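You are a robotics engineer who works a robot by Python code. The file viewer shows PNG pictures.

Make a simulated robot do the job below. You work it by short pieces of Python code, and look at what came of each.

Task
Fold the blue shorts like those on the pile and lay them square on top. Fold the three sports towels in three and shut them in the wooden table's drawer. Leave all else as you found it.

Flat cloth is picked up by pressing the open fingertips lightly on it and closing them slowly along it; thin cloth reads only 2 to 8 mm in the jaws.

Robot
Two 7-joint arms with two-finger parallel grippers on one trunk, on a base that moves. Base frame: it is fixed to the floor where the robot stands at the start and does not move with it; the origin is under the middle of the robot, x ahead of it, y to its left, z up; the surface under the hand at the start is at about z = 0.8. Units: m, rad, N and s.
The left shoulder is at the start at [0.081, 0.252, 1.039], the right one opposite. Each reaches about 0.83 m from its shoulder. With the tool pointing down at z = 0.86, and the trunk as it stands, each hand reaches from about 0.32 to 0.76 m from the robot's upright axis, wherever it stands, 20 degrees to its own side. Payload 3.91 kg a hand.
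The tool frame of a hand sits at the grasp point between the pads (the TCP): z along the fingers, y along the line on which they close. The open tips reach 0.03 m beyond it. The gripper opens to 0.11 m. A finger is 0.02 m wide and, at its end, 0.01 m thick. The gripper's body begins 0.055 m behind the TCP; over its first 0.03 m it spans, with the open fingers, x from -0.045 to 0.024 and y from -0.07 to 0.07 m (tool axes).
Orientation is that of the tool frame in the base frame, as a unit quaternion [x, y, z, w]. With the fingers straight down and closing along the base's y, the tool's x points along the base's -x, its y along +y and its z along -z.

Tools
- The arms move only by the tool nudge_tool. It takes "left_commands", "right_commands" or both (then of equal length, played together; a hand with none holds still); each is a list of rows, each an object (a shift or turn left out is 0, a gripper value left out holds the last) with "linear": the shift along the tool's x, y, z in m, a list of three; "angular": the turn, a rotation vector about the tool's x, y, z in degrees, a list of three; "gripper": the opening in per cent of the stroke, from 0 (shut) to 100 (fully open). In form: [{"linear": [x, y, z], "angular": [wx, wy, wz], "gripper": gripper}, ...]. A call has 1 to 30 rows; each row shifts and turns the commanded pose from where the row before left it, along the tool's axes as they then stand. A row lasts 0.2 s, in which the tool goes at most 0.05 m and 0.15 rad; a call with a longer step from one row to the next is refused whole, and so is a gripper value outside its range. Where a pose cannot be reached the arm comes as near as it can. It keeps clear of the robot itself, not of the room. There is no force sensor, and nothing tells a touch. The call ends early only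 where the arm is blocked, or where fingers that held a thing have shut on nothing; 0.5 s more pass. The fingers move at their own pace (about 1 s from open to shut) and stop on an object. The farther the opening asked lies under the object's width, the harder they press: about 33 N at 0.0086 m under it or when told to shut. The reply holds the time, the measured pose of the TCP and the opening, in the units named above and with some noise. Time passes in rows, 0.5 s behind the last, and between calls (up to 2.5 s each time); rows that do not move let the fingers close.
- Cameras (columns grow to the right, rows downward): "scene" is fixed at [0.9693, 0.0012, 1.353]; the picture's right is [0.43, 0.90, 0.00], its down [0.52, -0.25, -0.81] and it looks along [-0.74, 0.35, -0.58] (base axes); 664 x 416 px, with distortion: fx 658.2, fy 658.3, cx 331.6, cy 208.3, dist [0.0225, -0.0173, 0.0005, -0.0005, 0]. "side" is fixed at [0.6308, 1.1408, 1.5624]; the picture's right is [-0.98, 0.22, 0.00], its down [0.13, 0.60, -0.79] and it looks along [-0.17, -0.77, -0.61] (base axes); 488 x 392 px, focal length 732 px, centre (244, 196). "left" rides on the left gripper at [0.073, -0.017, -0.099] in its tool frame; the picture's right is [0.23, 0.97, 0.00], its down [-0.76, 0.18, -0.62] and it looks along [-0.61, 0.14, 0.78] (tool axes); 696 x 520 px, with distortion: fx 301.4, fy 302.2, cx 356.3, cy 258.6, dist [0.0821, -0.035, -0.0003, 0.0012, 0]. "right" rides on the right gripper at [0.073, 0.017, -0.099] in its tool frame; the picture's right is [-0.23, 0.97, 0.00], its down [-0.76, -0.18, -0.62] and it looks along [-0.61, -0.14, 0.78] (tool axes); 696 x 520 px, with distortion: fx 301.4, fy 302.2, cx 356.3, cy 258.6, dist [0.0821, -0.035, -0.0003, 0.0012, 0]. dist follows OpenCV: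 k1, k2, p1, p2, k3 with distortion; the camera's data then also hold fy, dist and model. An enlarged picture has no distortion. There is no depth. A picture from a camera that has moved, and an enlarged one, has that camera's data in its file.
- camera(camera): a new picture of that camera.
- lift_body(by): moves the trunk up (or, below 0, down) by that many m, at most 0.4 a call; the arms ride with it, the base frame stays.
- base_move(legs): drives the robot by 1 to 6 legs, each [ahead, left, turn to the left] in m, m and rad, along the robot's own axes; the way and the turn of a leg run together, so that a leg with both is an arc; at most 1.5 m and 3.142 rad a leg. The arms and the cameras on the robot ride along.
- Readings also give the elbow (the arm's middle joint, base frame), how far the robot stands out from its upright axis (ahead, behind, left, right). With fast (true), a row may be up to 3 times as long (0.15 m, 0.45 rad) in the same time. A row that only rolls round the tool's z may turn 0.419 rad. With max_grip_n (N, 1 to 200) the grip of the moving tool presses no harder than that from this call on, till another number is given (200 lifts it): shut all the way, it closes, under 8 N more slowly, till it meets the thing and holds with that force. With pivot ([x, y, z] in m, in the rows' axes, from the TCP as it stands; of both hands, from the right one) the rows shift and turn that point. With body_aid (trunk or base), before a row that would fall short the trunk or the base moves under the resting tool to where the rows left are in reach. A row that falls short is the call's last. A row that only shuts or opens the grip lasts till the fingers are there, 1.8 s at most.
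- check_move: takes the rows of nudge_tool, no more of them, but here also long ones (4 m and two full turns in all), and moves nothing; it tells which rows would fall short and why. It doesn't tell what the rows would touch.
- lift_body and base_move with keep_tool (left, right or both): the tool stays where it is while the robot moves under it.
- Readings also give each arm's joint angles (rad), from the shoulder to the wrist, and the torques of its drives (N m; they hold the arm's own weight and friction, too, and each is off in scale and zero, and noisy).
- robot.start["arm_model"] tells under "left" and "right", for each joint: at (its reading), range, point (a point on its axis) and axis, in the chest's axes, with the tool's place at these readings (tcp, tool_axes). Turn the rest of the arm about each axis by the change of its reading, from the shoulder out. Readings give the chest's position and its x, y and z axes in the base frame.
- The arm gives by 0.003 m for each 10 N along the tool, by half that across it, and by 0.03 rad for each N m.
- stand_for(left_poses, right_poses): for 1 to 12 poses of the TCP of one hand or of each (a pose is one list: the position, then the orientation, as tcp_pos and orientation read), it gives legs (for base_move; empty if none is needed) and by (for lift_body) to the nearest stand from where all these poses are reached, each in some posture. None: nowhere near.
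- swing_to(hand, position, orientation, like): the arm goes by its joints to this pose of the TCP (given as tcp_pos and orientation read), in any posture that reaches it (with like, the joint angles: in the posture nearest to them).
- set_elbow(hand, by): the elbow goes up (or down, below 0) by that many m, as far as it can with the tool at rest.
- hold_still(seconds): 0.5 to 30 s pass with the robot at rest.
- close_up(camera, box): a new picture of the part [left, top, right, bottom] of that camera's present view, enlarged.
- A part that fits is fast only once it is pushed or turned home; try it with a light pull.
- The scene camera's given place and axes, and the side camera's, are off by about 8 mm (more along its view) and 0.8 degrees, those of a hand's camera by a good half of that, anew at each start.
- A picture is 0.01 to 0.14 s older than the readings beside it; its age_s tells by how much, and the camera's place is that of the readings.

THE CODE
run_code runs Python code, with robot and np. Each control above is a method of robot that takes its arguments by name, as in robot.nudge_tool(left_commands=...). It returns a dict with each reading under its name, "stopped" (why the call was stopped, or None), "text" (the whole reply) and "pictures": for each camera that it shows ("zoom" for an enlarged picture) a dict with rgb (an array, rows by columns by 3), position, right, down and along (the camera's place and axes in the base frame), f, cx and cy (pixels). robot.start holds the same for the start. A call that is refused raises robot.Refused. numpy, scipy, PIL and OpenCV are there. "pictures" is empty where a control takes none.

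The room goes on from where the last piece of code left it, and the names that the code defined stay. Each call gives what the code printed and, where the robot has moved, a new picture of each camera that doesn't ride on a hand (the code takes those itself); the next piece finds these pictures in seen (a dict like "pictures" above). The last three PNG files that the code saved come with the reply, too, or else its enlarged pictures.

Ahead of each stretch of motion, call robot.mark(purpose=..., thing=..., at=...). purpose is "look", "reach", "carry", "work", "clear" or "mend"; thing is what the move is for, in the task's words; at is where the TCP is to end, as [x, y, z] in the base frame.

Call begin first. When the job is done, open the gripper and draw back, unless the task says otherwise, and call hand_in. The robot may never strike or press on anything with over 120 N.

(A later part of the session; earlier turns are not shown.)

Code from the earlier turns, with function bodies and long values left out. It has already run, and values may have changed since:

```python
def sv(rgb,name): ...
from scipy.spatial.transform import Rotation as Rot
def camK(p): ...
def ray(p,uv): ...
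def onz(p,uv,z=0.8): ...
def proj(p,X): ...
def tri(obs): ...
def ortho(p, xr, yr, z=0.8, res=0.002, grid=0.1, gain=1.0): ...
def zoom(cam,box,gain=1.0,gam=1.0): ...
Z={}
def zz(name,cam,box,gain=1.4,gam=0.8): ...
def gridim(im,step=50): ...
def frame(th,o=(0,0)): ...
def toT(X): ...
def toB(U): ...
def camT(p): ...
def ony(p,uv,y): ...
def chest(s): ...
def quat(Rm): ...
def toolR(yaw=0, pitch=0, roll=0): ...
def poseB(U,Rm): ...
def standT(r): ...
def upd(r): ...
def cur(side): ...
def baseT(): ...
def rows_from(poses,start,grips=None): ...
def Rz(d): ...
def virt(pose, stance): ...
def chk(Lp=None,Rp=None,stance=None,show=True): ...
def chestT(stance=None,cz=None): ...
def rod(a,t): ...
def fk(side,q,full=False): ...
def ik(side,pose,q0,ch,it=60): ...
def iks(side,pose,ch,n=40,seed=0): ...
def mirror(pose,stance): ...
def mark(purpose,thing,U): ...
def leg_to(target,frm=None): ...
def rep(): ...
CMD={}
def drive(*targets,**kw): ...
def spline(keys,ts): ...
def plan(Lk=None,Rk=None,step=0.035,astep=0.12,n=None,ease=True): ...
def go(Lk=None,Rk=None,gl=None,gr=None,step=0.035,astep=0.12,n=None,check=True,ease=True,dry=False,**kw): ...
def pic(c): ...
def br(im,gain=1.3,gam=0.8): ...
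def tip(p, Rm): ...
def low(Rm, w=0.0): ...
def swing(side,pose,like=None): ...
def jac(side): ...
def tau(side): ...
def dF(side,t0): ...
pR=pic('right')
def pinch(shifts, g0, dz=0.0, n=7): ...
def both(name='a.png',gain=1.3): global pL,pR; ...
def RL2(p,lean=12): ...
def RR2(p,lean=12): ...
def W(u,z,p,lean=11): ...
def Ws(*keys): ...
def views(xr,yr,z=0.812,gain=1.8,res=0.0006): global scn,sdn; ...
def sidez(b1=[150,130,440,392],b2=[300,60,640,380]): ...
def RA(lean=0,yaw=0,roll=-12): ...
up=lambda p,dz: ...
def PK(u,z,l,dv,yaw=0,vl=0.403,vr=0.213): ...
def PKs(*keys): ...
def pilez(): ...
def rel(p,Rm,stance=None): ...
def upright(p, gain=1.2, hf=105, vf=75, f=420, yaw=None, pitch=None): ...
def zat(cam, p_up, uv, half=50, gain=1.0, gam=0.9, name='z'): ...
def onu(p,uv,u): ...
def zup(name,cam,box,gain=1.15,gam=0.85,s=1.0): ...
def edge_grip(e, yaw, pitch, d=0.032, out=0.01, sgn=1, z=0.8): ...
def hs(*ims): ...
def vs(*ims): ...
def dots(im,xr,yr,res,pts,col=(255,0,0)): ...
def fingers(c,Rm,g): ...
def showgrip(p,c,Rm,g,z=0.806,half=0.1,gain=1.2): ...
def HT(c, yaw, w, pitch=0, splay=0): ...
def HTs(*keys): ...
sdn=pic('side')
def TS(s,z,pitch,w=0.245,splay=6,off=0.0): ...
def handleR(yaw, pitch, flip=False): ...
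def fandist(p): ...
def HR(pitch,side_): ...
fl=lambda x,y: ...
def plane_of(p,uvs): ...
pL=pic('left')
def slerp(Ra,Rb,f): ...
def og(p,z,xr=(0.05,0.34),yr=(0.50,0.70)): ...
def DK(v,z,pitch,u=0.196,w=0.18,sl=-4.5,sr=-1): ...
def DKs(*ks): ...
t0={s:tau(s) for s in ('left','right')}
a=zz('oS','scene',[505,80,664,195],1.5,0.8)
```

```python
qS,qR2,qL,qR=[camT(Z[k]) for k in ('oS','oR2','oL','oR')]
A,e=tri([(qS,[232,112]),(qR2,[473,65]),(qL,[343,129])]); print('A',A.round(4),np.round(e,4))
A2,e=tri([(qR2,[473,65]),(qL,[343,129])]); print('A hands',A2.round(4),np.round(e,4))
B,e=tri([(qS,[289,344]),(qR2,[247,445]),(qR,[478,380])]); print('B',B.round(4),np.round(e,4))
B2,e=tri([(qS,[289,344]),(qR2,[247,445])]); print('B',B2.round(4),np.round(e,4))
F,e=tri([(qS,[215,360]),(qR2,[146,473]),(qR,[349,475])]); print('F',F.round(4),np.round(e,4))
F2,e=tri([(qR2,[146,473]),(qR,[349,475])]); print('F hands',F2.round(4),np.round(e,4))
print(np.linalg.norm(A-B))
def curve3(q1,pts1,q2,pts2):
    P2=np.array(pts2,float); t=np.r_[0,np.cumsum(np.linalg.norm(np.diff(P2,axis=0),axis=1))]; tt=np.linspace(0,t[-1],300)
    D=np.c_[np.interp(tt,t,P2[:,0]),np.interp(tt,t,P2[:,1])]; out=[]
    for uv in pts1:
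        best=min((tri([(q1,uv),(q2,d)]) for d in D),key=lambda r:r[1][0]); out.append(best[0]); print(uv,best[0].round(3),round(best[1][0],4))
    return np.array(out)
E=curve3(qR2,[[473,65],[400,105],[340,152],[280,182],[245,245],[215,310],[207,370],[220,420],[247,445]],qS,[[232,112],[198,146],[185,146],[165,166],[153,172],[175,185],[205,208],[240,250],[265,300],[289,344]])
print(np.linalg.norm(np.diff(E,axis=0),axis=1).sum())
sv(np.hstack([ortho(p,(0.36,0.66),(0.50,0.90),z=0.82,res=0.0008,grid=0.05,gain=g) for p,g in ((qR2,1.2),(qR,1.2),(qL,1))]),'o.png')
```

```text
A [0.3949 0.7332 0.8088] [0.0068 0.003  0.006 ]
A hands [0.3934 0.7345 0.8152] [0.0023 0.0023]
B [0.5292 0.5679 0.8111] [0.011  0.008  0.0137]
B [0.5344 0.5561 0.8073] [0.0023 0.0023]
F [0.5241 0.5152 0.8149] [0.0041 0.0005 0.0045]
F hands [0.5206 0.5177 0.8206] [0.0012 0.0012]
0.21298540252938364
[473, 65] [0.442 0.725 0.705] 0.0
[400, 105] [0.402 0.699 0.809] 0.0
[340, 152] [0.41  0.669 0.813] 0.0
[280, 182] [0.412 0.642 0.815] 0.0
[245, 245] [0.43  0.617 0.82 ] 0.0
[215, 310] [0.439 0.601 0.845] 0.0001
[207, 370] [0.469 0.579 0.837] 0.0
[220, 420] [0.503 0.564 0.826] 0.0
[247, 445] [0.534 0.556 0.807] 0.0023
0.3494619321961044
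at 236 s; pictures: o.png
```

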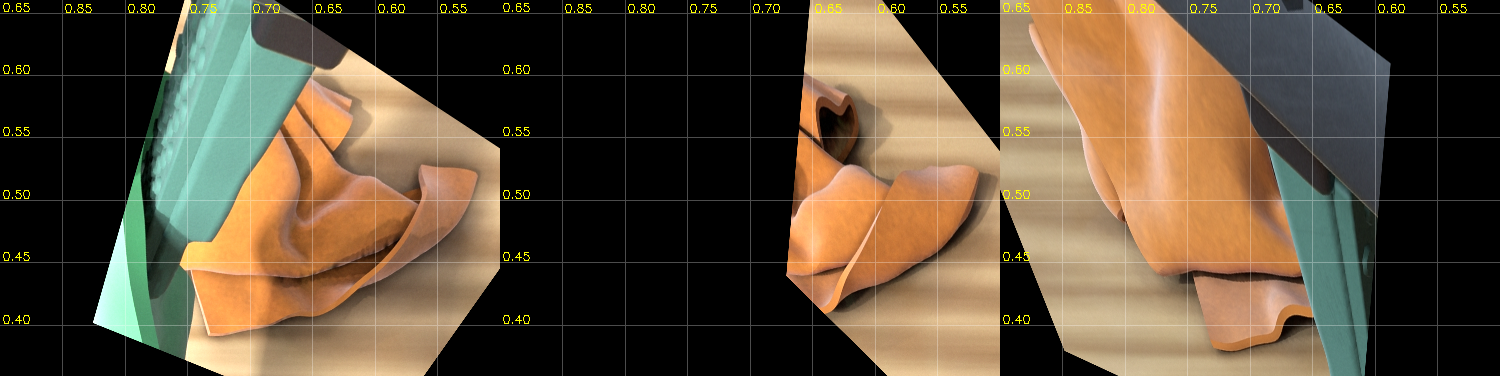

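```python
def G(c,yaw,pitch,splay=0): return tip(c,Rz(yaw)@Rot.from_euler('y',-pitch,degrees=True).as_matrix()@Rot.from_euler('x',splay,degrees=True).as_matrix()@toolR(-90))
gA=G([0.408,0.716,0.804],14,6); gB=G([0.509,0.553,0.812],68,-6)
for st in [(0.11,0.235,50),(0.10,0.22,50),(0.12,0.20,52),(0.10,0.2,45)]:
    hang=[rel(*p,st) for p in HT([0.70,0,1.325],0,0.245,58,8)]
    mid=[rel(*p,st) for p in HT([0.60,0,1.05],0,0.24,20,6)]
    print(st,end=' '); chk([up(gA,0.11),gA,up(gA,0.08),mid[0],hang[0]],[up(gB,0.11),gB,up(gB,0.08),mid[1],hang[1]],st)
```

```text
(0.11, 0.235, 50) every row is in reach
(0.1, 0.22, 50) every row is in reach
(0.12, 0.2, 52) every row is in reach
(0.1, 0.2, 45) every row is in reach
at 236 s; pictures: scene, side
```

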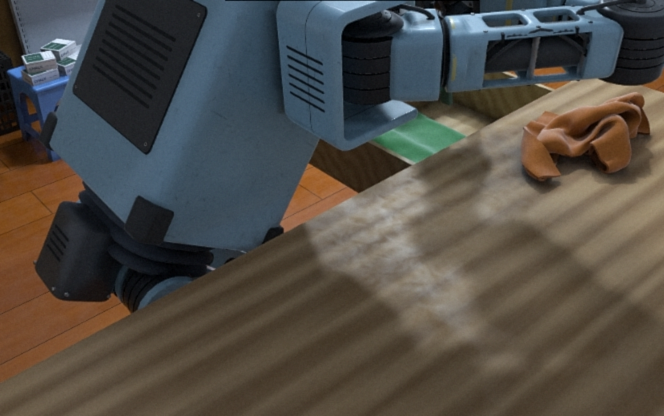

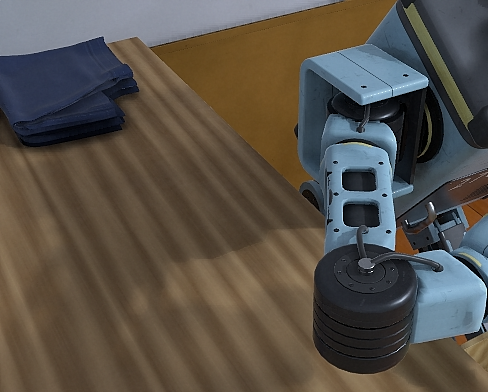

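```python
sO=(0.137,0.202,50)
hA,hB=up(gA,0.10),up(gB,0.095)
hang=[rel(*p,sO) for p in HT([0.70,0,1.325],0,0.245,58,8)]
r=chk([hA,gA,hang[0]],[hB,gB,hang[1]],sO)
assert 'every' in r['text']
mark('reach','orange sports towel',gA[0])
go([virt(hA,sO)],[virt(hB,sO)],gl=[58,36],gr=[58,36])
drive((0.137,0.202,49.3)); rep(); both()
```

```text
every row is in reach
left err mm [0.2 0.3 0.7] deg 0.11 w 0.0399 N 6
right err mm [ 0.5 -0.7 -0. ] deg 0.28 w 0.0395 N 6
left [0.4087 0.7114 0.9339] z [ 0.1   0.03 -0.99] y [0.97 0.24 0.11] w 0.0399 q [ 2.24  0.5  -1.43  1.58  1.6  -1.65 -1.11] elb [0.09 0.74 1.07]
right [0.5126 0.5499 0.937 ] z [-0.04 -0.1  -0.99] y [ 0.38  0.92 -0.1 ] w 0.0395 q [ 2.28  0.34 -1.47  1.56 -1.37  1.77 -0.64] elb [0.65 0.29 1.08]
base [ 0.135  0.199 49.692] chest [0.175 0.249 1.048] t 239.6 stopped None
at 240 s; pictures: scene, side, a.png
```

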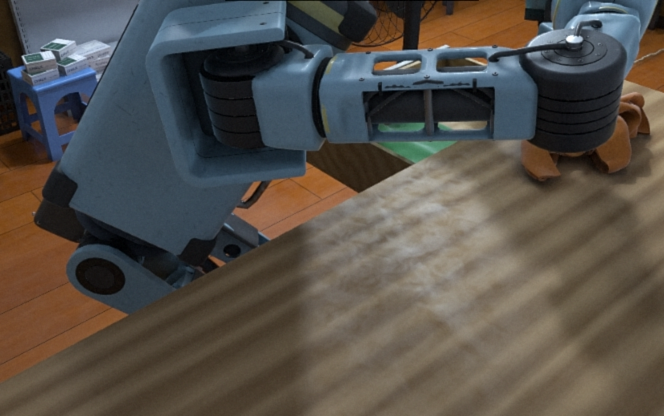

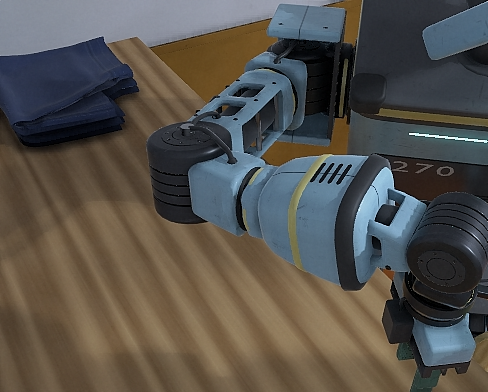

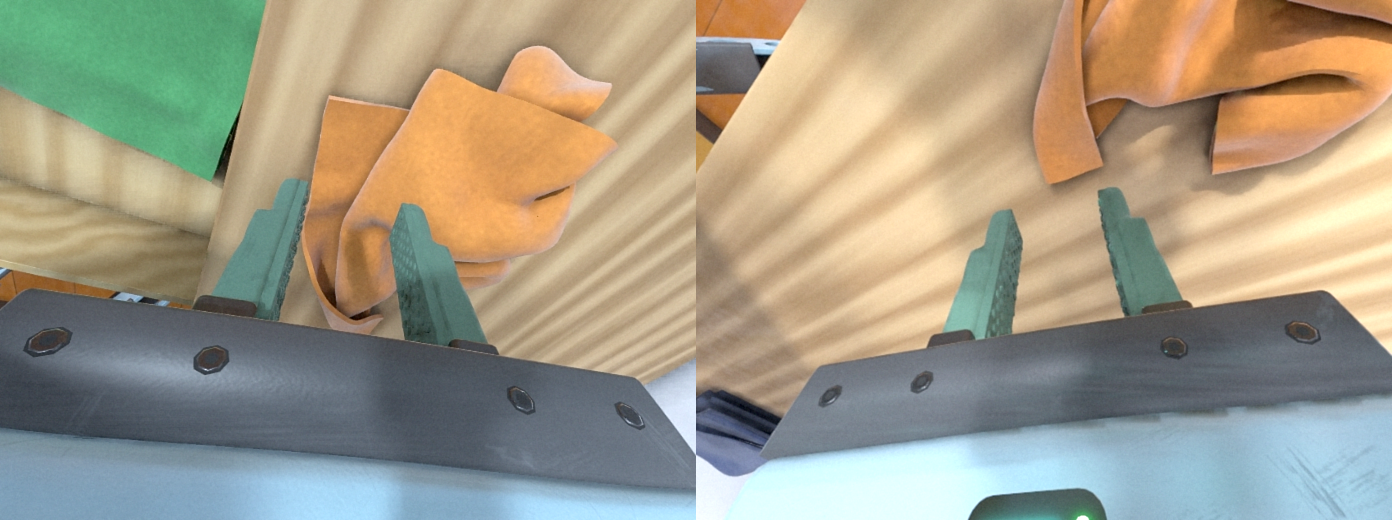

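```python
pOL,pOR=pL,pR
a=zz('oR3','right',[300,50,480,210],1.0,1.0); qR3=camT(Z['oR3'])
print('A',tri([(pL,[329,97]),(qR2,[473,65]),(qL,[343,129])]), tri([(pL,[329,97]),(qL,[343,129])]))
print('B',tri([(pR,[1103-696,165]),(qR2,[247,445])]),tri([(pR,[1103-696,165]),(qS,[289,344])]),tri([(pR,[1103-696,165]),(pL,[384,317])]))
print('F',tri([(pR,[1051-696,183]),(qR2,[146,473]),(qR,[349,475])]))
print('heap',tri([(pL,[436,69]),(qL,[437,193])]))
sv(a,'z1.png')
sv(np.hstack([ortho(pL,(0.36,0.50),(0.62,0.80),z=0.806,res=0.0003,grid=0.01),ortho(pR,(0.44,0.58),(0.48,0.64),z=0.82,res=0.0003,grid=0.01)]),'o.png')
```

```text
A (array([0.39224468, 0.73505924, 0.81558962]), [0.002163945336817311, 0.0034248071984482836, 0.0013291522252060592]) (array([0.39108892, 0.73608071, 0.8147135 ]), [0.00047773391559034664, 0.00047773391559028175])
B (array([0.53859469, 0.55887893, 0.80716942]), [0.0026054447520977224, 0.002605444752097757]) (array([0.53606536, 0.55844122, 0.8068856 ]), [0.0048317886815243995, 0.0048317886815246016]) (array([0.53520418, 0.56201773, 0.81679762]), [0.0015731858437318547, 0.0015731858437318161])
F (array([0.52557554, 0.51868333, 0.81640817]), [0.004013507636091435, 0.0040859657555289645, 0.0014532589909510795])
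heap (array([0.44328416, 0.77773467, 0.81989862]), [0.000990718112891326, 0.000990718112891362])
at 240 s; pictures: z1.png, o.png
```

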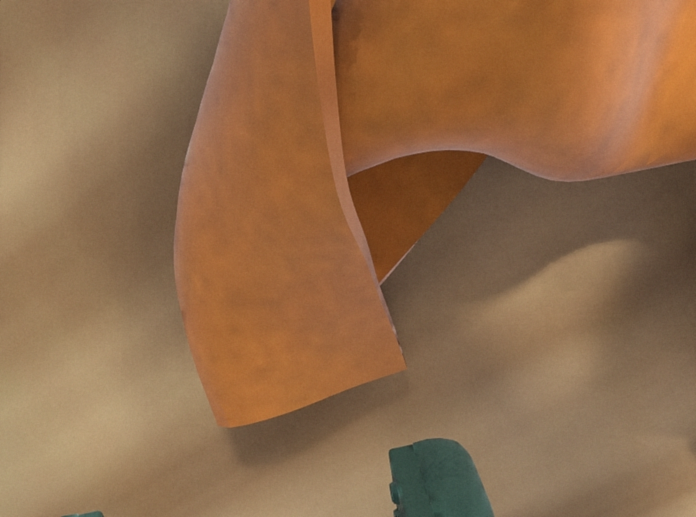

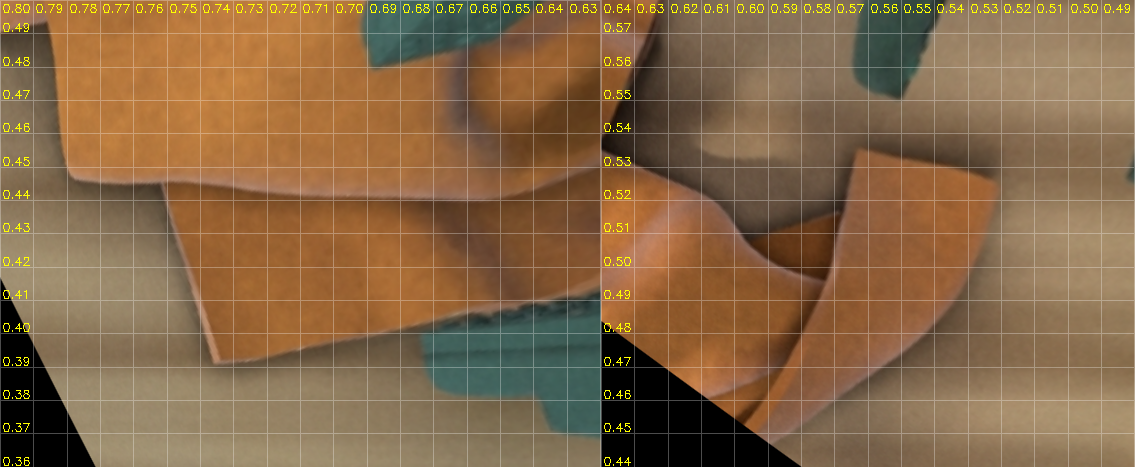

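```python
gA=G([0.4033,0.7172,0.8045],12,6); gB=G([0.5035,0.5485,0.812],72,0)
t0={s:tau(s) for s in ('left','right')}
go([up(gA,0.035),gA],[up(gB,0.035),gB],gl=[35,33,33],gr=[45,53,53,53],step=0.02)
print([dF(s,t0[s]).round(1) for s in t0]); both()
```

```text
left err mm [ 0.6 -0.3  1.5] deg 0.33 w 0.0367 N 6
right err mm [ 0.  -0.6  0. ] deg 0.36 w 0.0584 N 6
[array([-0.3, -0.1,  2.1]), array([0.9, 2.2, 0.9])]
at 241 s; pictures: scene, side, a.png
```

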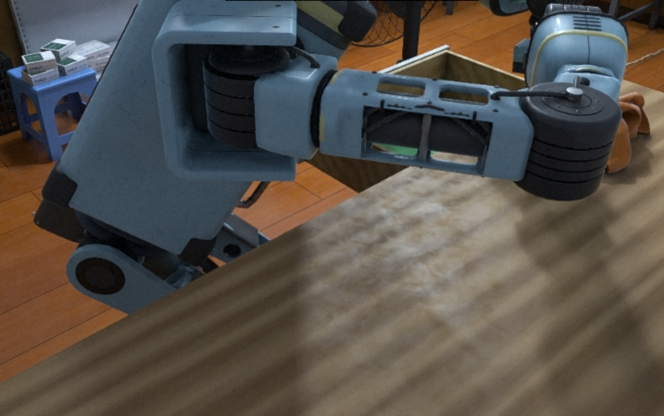

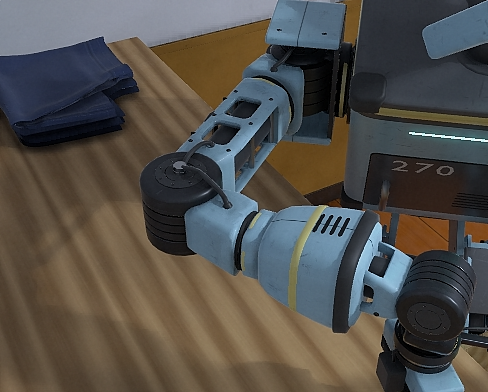

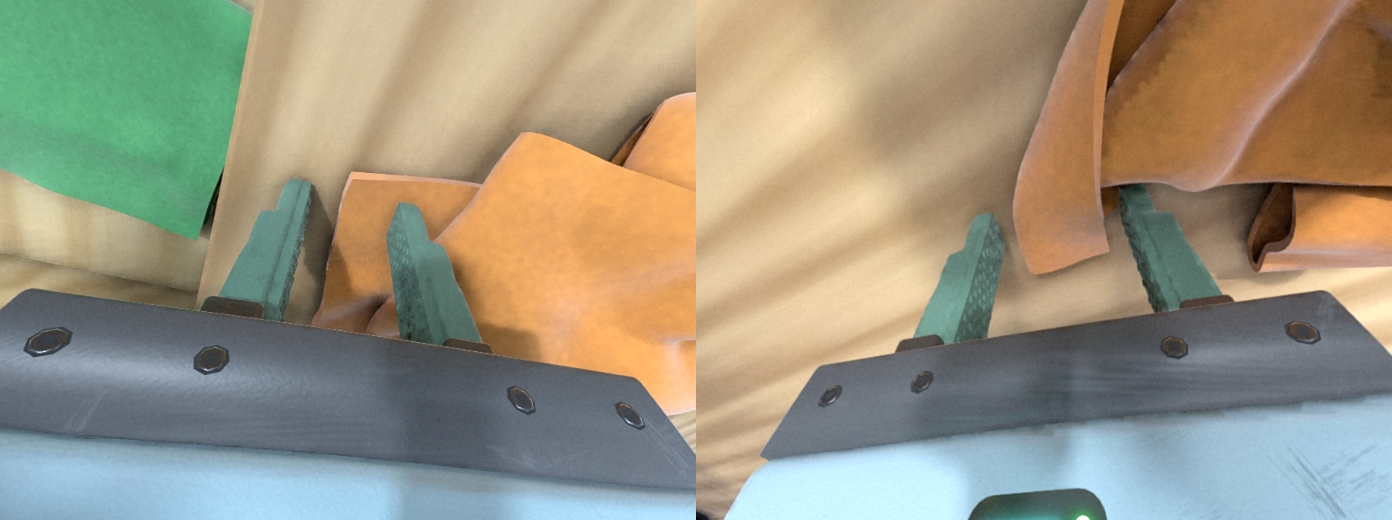

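```python
nA=Rz(12)@[1,0,0]; nB=Rz(72)@[1,0,0]
pinch({'left':0.0165*nA+[0,0,-0.0005],'right':-0.019*nB+[0.002,0,0.004]},{'left':33,'right':53},n=8)
both()
a=zz('t1','right',[250,100,470,330],1.2,0.9); sv(a,'z1.png')
```

```text
left err mm [-0.3 -0.5  2.7] w 0.0073 None
right err mm [-0.4 -0.8  0.2] w 0.0073 None
at 244 s; pictures: scene, side, a.png, z1.png
```

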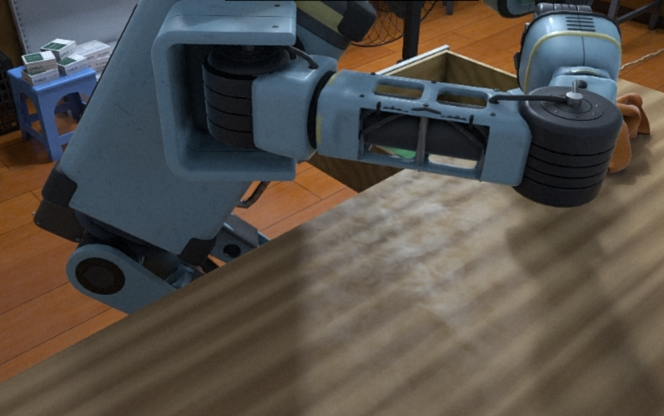

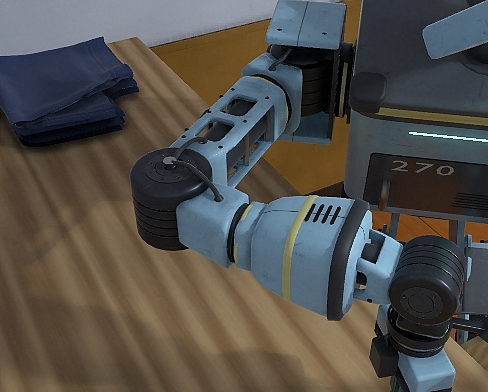

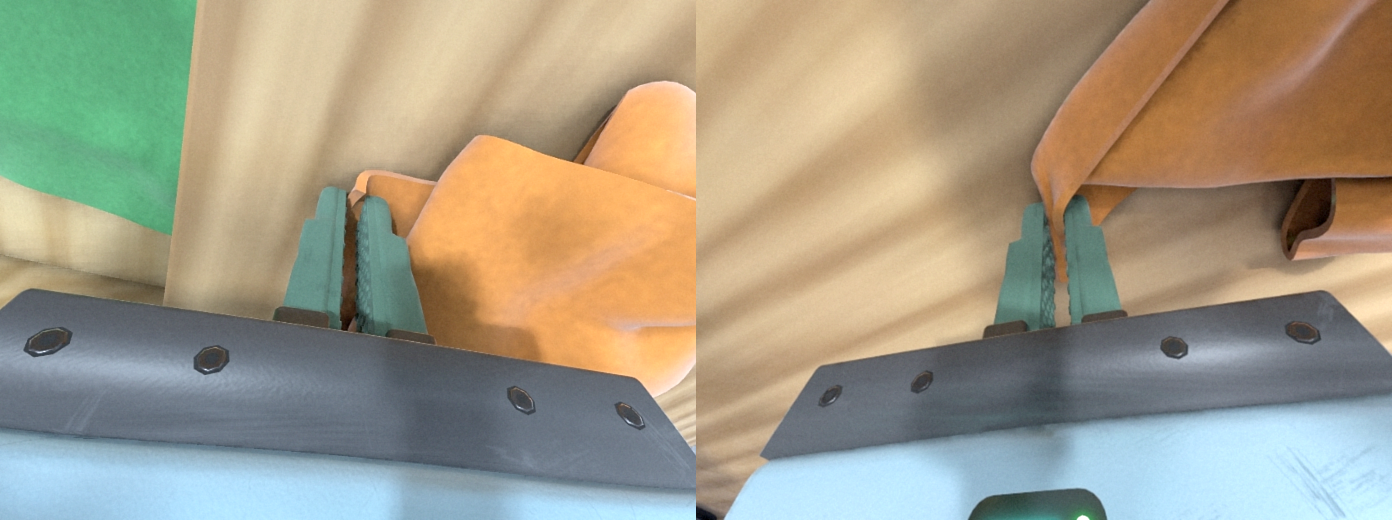

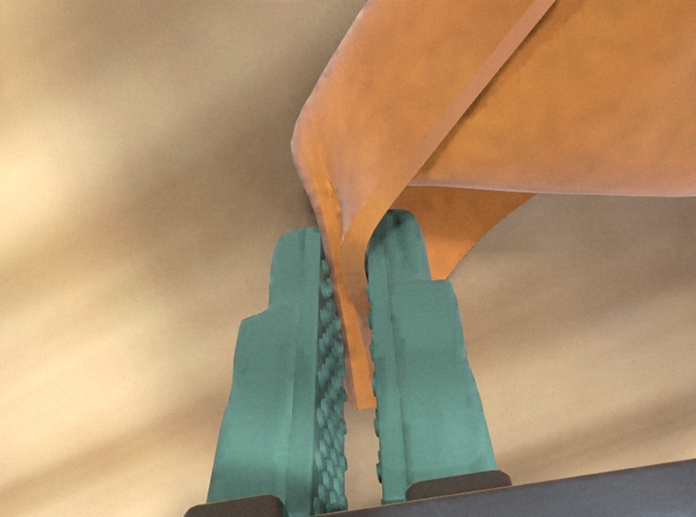

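```python
mark('work','orange sports towel',[0.6,0.75,1.31])
tA=CMD['left'][0]+0.03*CMD['left'][1][:,2]; tB=CMD['right'][0]+0.03*CMD['right'][1][:,2]; print(tA,tB)
k1L=G(tA+[0,0,0.04],15,6); k1R=G(tB+[0.002,-0.002,0.032],62,2)
k2L,k2R=HT([0.47,0.63,0.93],30,0.215,8,5)
k3L,k3R=HT([0.50,0.65,1.04],42,0.22,18,6)
go([k1L,k2L,k3L],[k1R,k2R,k3R],step=0.028); both(); rep()
```

```text
[0.41943944 0.72063054 0.804     ] [0.49962868 0.53042993 0.816     ]
left err mm [ 1.1 -0.5  0.8] deg 0.28 w 0.0024 N 11
right err mm [0.4 0.7 0.2] deg 0.43 w 0.0073 N 11
left [0.4186 0.7274 1.0692] z [ 0.29  0.13 -0.95] y [0.71 0.64 0.3 ] w 0.0024 q [ 2.43  0.5  -1.31  1.5   1.61 -1.69 -0.69] elb [0.08 0.74 1.13]
right [0.5692 0.5605 1.0686] z [ 0.16  0.28 -0.95] y [0.71 0.64 0.3 ] w 0.0073 q [ 2.47  0.46 -1.35  1.61 -1.54  1.73 -0.29] elb [0.66 0.24 1.14]
base [ 0.135  0.199 49.692] chest [0.175 0.249 1.049] t 246.2 stopped None
at 247 s; pictures: scene, side, a.png
```

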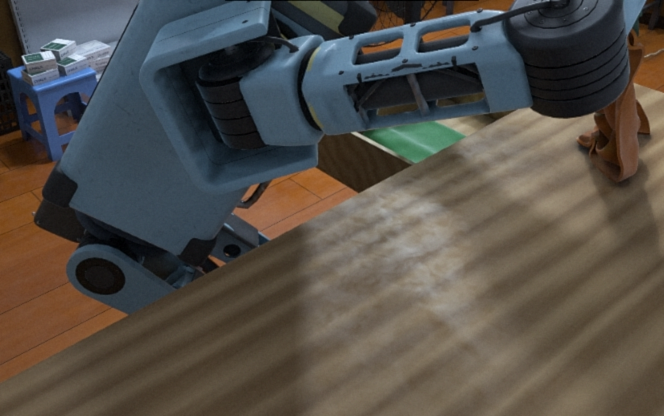

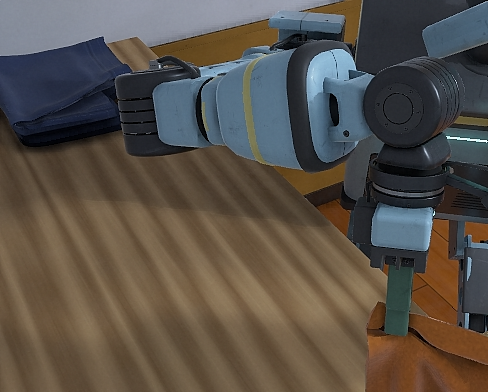

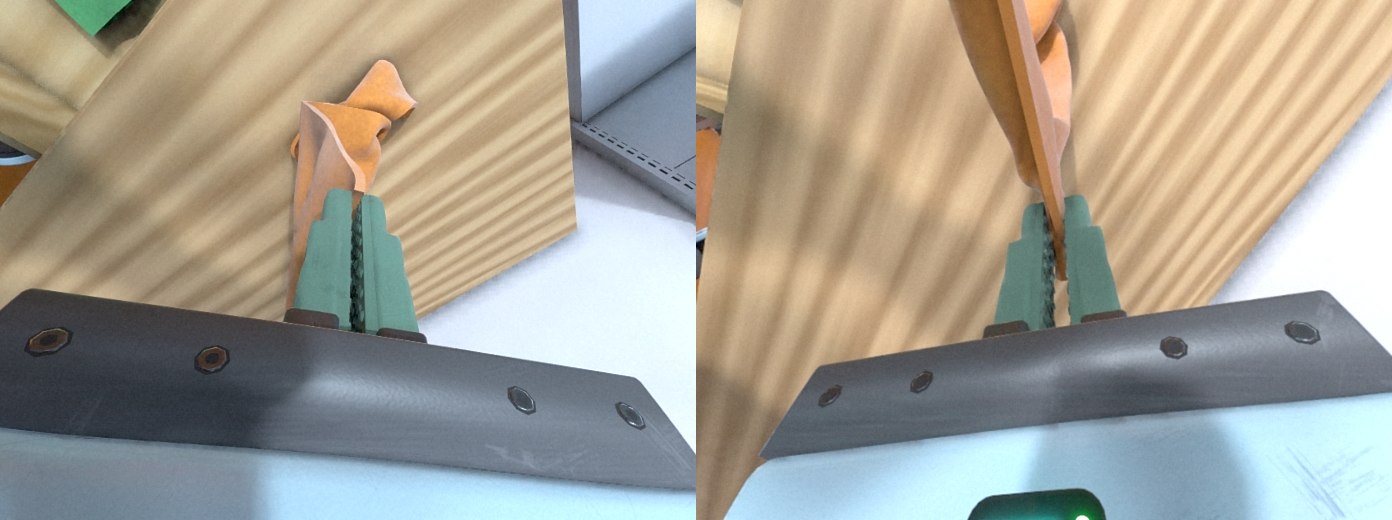

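```python
a=zz('t1','left',[260,60,440,260],1.1,0.9); b=zz('t2','side',[340,250,488,392],1.6,0.8); sv(a,'z1.png'); sv(b,'z2.png')
q=camT(Z['t1']); p,Rm=cur('left')
# intersect with the jaws' mid plane
def onjaw(q,uv,side):
    p,Rm=cur(side); c,v=ray(q,uv); n=Rm[:,1]; t=((p-c)@n)/(v@n); X=c+v*t[:,None]; return (X-p)@Rm
print(onjaw(pL,[[357,192],[358,172],[330,122],[303,102]],'left').round(4))
```

```text
[[ 0.0014 -0.      0.0502]
 [ 0.0039 -0.      0.0707]
 [ 0.2836 -0.     -0.8714]
 [ 0.1097  0.     -0.2535]]
at 247 s; pictures: z1.png, z2.png
```

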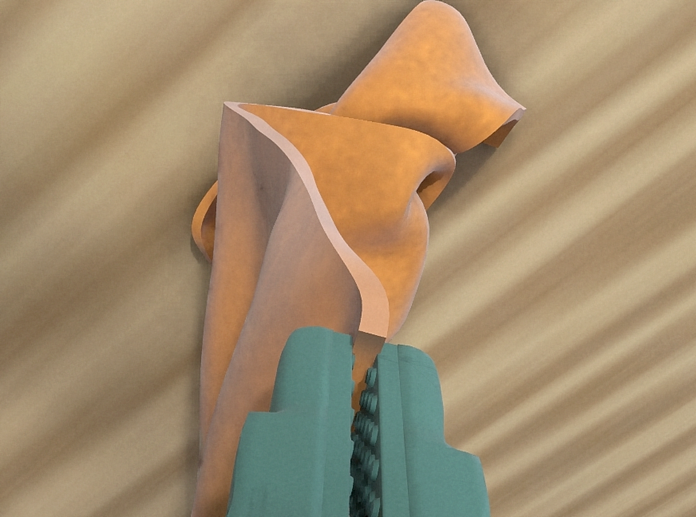

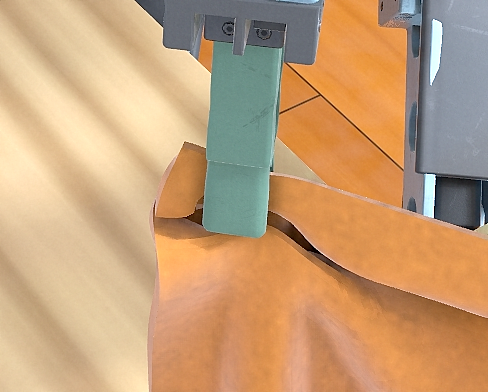

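```python
b=baseT()
hang=[rel(*p) for p in HT([0.70,0,1.325],0,0.222,58,8)]
mid=[rel(*p) for p in HT([0.64,0,1.19],-2,0.222,38,7)]
go([mid[0],hang[0]],[mid[1],hang[1]],step=0.03); both(); rep()
```

```text
left err mm [ 0.7 -0.8  0.6] deg 0.22 w 0.0024 N 10
right err mm [ 0.3 -0.2 -0.7] deg 0.38 w 0.0073 N 10
left [0.4843 0.7875 1.3413] z [ 0.65  0.55 -0.53] y [0.34 0.41 0.85] w 0.0024 q [ 2.78  0.22 -1.27  0.89  1.26 -1.41 -0.96] elb [0.13 0.65 1.24]
right [0.6596 0.6392 1.34  ] z [ 0.43  0.73 -0.53] y [0.34 0.41 0.85] w 0.0073 q [ 2.79  0.23 -1.29  0.89 -1.86  1.4  -0.96] elb [0.58 0.27 1.24]
base [ 0.135  0.199 49.692] chest [0.175 0.249 1.048] t 249.4 stopped None
at 250 s; pictures: scene, side, a.png
```

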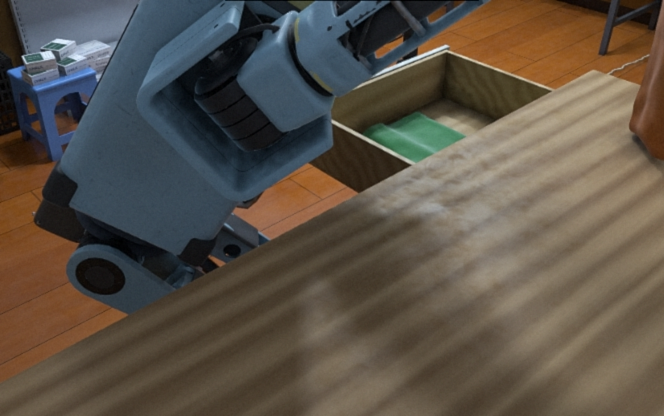

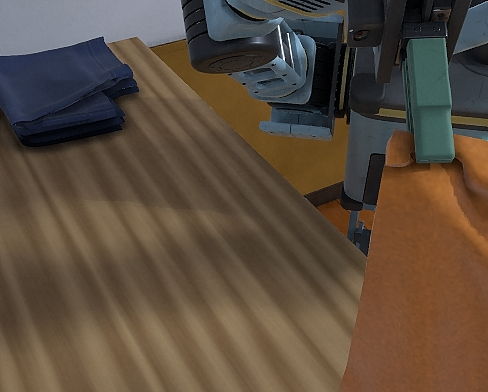

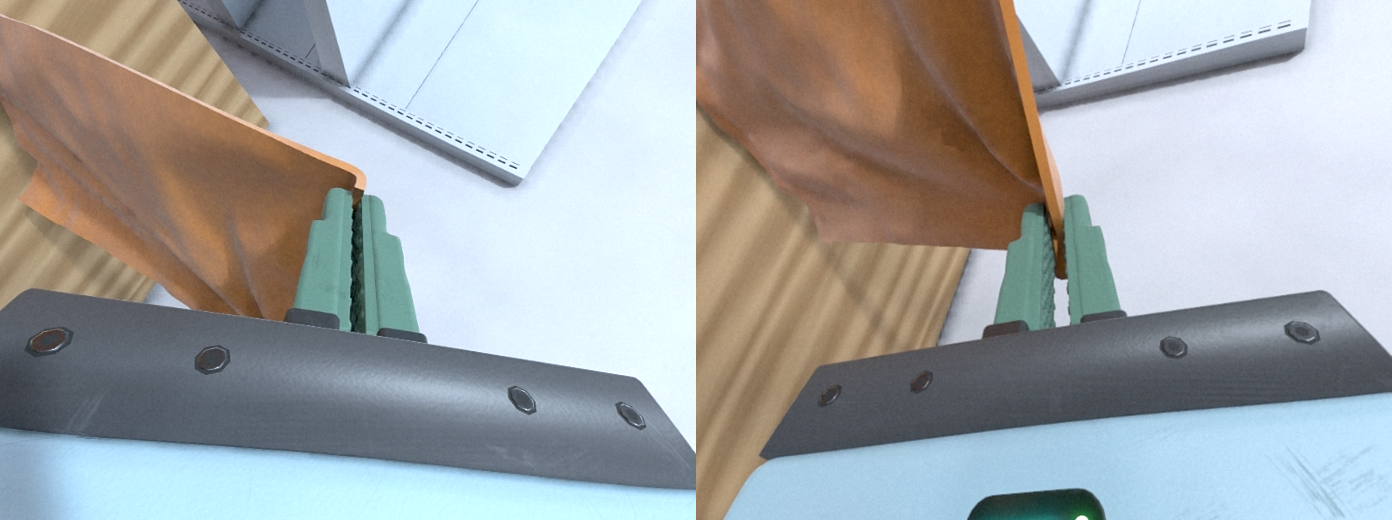

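```python
mark('work','orange sports towel',[0.92,0.12,1.34])
drive((0.23,0.12,0)); rep(); both()
a=zz('t2','side',[0,0,244,392],1.5,0.8); sv(a,'z2.png')
```

```text
left [0.9019 0.2443 1.3404] z [ 0.84 -0.12 -0.53] y [0.53 0.01 0.85] w 0.0024 q [ 2.78  0.22 -1.27  0.89  1.26 -1.41 -0.95] elb [0.57 0.42 1.24]
right [0.9062 0.0147 1.3395] z [ 0.84  0.15 -0.53] y [0.53 0.01 0.85] w 0.0073 q [ 2.79  0.23 -1.29  0.9  -1.86  1.4  -0.96] elb [ 0.58 -0.18  1.24]
base [0.229 0.121 0.762] chest [0.293 0.122 1.049] t 253.1 stopped None
at 254 s; pictures: scene, side, a.png, z2.png
```

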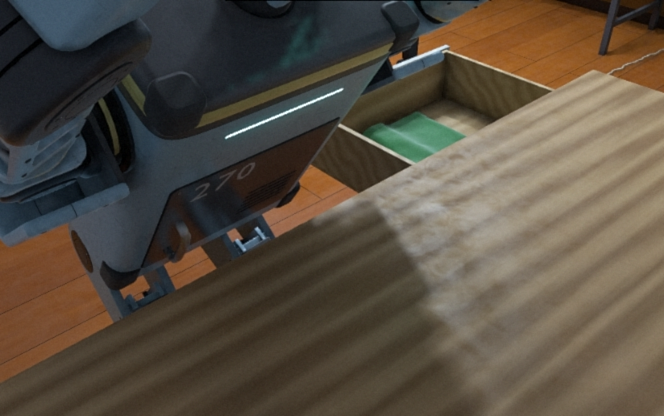

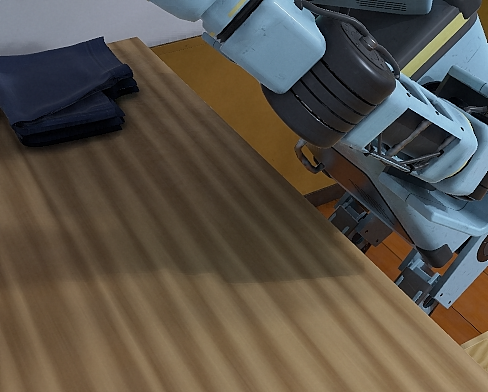

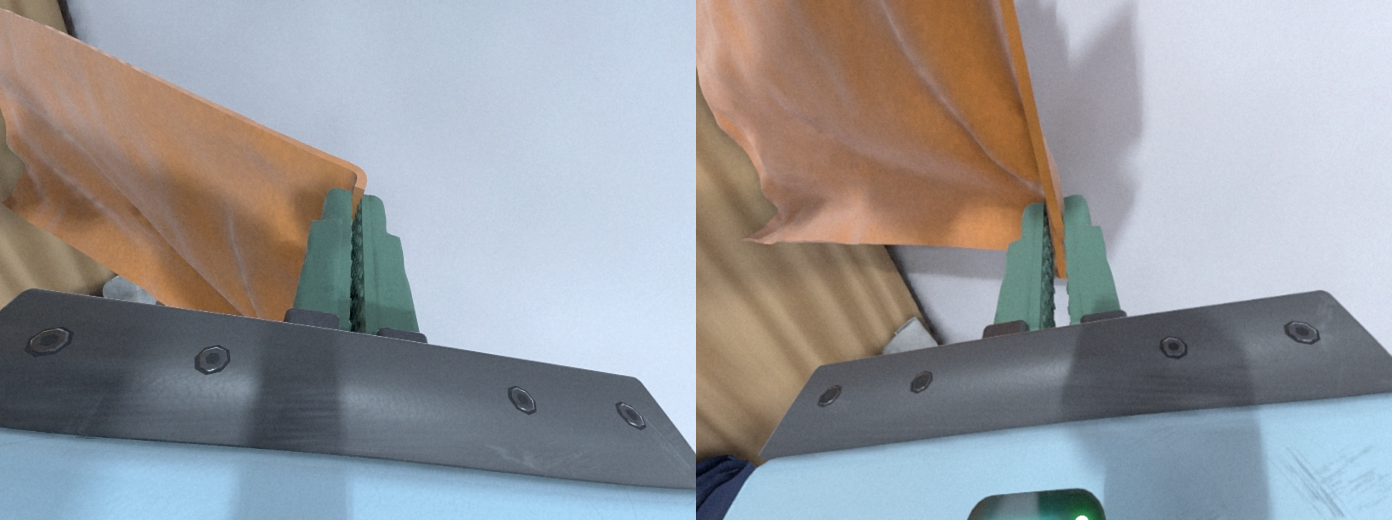

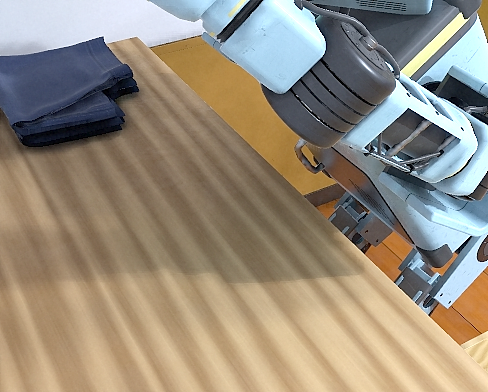

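```python
print(tri([(pL,[0,203]),(pR,[49,239])]))
print(onz(pR,[[49,239],[80,218],[78,200],[55,165],[25,130],[2,85]],0.803).round(3))
print(onz(pL,[[0,203],[25,168],[8,145],[2,115]],0.803).round(3))
a=zz('t1','right',[0,60,200,290],1.5,0.8); b=zz('t2','left',[0,60,200,290],1.5,0.8); sv(np.hstack([b,a]),'z1.png')
```

```text
(array([ 0.88213253, -0.01701722,  0.85970857]), [0.0034565849610545874, 0.0034565849610546594])
[[ 0.892 -0.026  0.803]
 [ 0.936 -0.014  0.803]
 [ 0.947  0.009  0.803]
 [ 0.949  0.06   0.803]
 [ 0.943  0.108  0.803]
 [ 0.948  0.161  0.803]]
[[ 0.885 -0.055  0.803]
 [ 0.931 -0.014  0.803]
 [ 0.927  0.023  0.803]
 [ 0.936  0.062  0.803]]
at 256 s; pictures: z1.png
```

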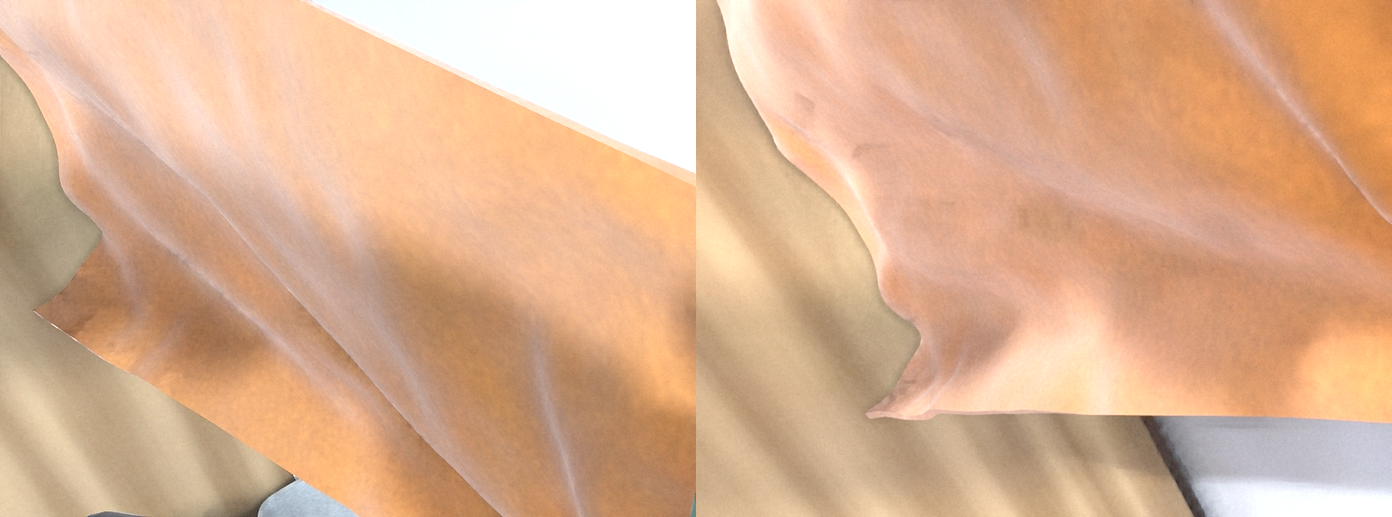

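```python
mark('work','orange sports towel',[0.49,0.12,1.02])
wO=0.222
go(*HTs(([0.945,0.125,1.285],0,wO,55,8)),step=0.02)
drive((0.08,0.12,0)); rep(); both()
a=zz('t2','side',[0,60,244,392],1.5,0.8); sv(a,'z2.png')
```

```text
left err mm [ 0.1  0.1 -0.1] deg 0.38 w 0.0024 N 3
right err mm [ 0.2  0.8 -0.6] deg 0.32 w 0.0073 N 3
left [0.7706 0.2296 1.3026] z [ 0.81 -0.15 -0.57] y [ 0.57 -0.    0.82] w 0.0024 q [ 2.71  0.22 -1.26  0.9   1.26 -1.39 -0.96] elb [0.43 0.42 1.22]
right [0.7677 0.0005 1.3025] z [ 0.81  0.13 -0.57] y [ 0.57 -0.    0.82] w 0.0073 q [ 2.73  0.26 -1.31  0.95 -1.86  1.39 -0.92] elb [ 0.43 -0.19  1.22]
base [0.076 0.119 0.361] chest [0.142 0.119 1.049] t 259.1 stopped None
at 260 s; pictures: scene, side, a.png, z2.png
```

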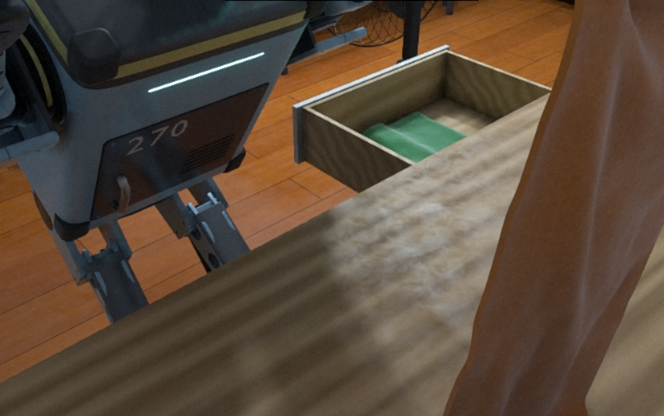

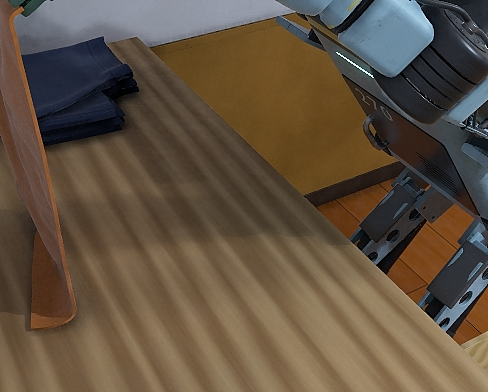

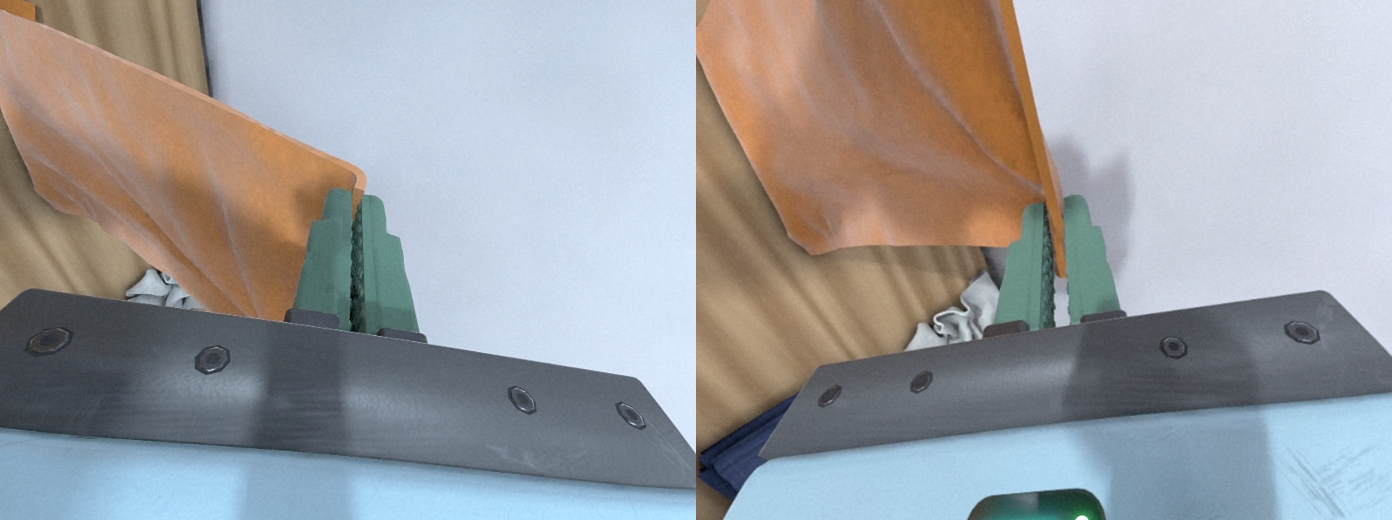

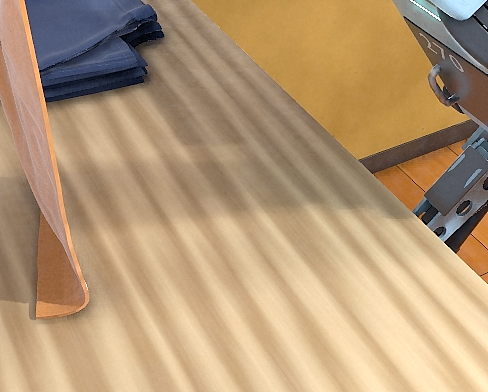

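```python
def HO(key,dR=(0,0,0),dL=(0,0,0)):
    L,R=HT(*key); return (L[0]+np.array(dL),L[1]),(R[0]+np.array(dR),R[1])
def HOs(*ks):
    P=[HO(*k) for k in ks]; return [p[0] for p in P],[p[1] for p in P]
go(*HOs((([0.70,0.117,1.195],0,wO,38,8),(0.003,0,-0.016)),(([0.585,0.117,1.095],0,wO,18,7),(0.006,0,-0.024)),(([0.49,0.117,1.005],0,wO,0,6),(0.008,0,-0.024))),step=0.03)
rep(); both(); views((0.42,0.92),(-0.10,0.32),z=0.804,gain=1.4,res=0.0008)
```

```text
left err mm [-0.3 -0.4 -0.3] deg 0.26 w 0.0024 N 14
right err mm [-0.3  0.6 -1. ] deg 0.32 w 0.0073 N 14
left [0.4897 0.2307 1.0345] z [-0.   -0.11 -0.99] y [ 1.  0. -0.] w 0.0024 q [ 2.43  0.6  -1.28  1.99  1.98 -1.76 -0.09] elb [0.43 0.54 1.12]
right [0.4977 0.0035 1.0098] z [ 0.01  0.1  -0.99] y [1.   0.   0.01] w 0.0073 q [ 2.37  0.63 -1.3   2.02 -1.22  1.74 -0.11] elb [ 0.44 -0.31  1.11]
base [0.076 0.119 0.361] chest [0.142 0.119 1.049] t 266.4 stopped None
at 267 s; pictures: scene, side, a.png, o.png
```

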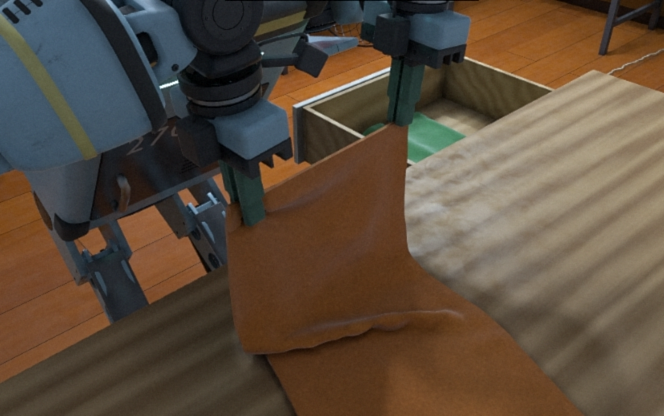

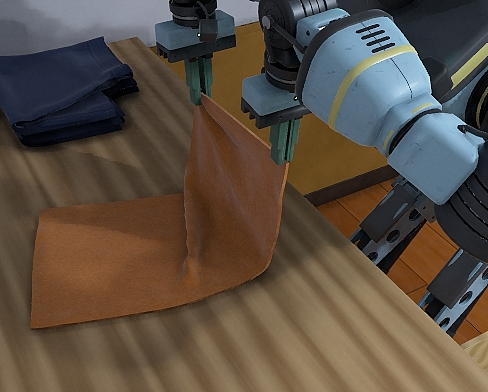

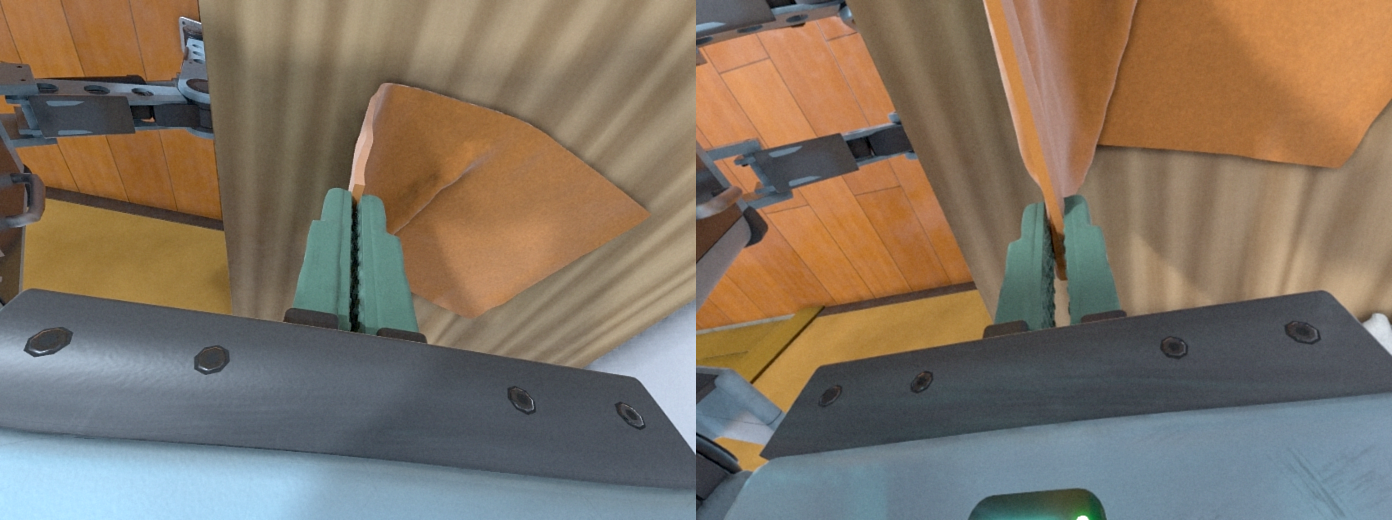

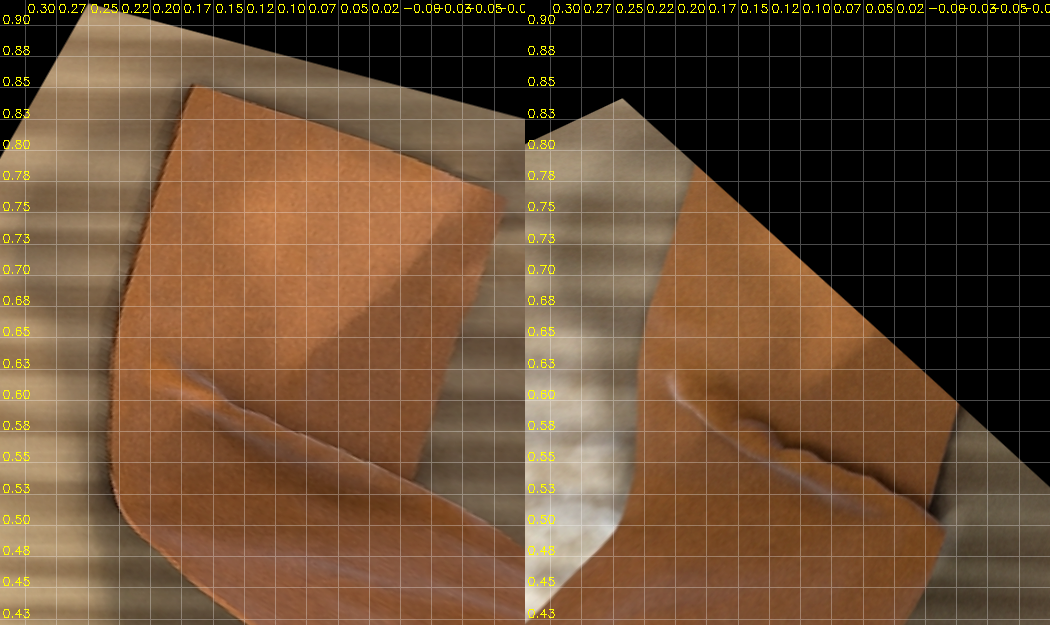

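```python
fl=onz(sdn,[31,328],0.803); fr=onz(sdn,[39,210],0.803); print(fl,fr,np.linalg.norm(fl-fr))
fl2=onz(pL,[649,214],0.803); fr2=onz(pL,[472,318],0.803); fr3=onz(pR,[1343-696,167],0.803); print(fl2,fr2,fr3)
print(onz(pR,[[1100-696,146],[1220-696,152]],0.803), onz(pL,[[540,130],[600,175]],0.803))
TW={'far':np.array([0.806,0.066]),'yaw':-19.0}
def TO(s,z,pitch,ds=0.0,dz=0.0,w=None,splay=6,off=0.0):
    # right hand offset: ds along s, dz up
    L,R=HT(*TS(s,z,pitch,w or wO,splay,off)); a=np.radians(TW['yaw'])
    return L,(R[0]+np.array([-ds*np.cos(a),-ds*np.sin(a),dz]),R[1])
def TOs(*ks):
    P=[TO(*k[:5],**(k[5] if len(k)>5 else {})) for k in ks]; return [p[0] for p in P],[p[1] for p in P]
go(*TOs((0.385,1.0,-8,0,-0.026,{'off':0.012})),dry=True)
```

```text
[0.85169951 0.16406233 0.803     ] [ 0.76364211 -0.08485939  0.803     ] 0.2640381260351422
[0.86507268 0.16745378 0.803     ] [ 0.77185274 -0.08981072  0.803     ] [ 0.76320578 -0.08564538  0.803     ]
[[ 0.53805849 -0.01061621  0.803     ]
 [ 0.64963447 -0.04341219  0.803     ]] [[0.67571611 0.22828376 0.803     ]
 [0.77019795 0.19893456 0.803     ]]
CHECK 4 every row is in reach
at 267 s; pictures: scene, side
```

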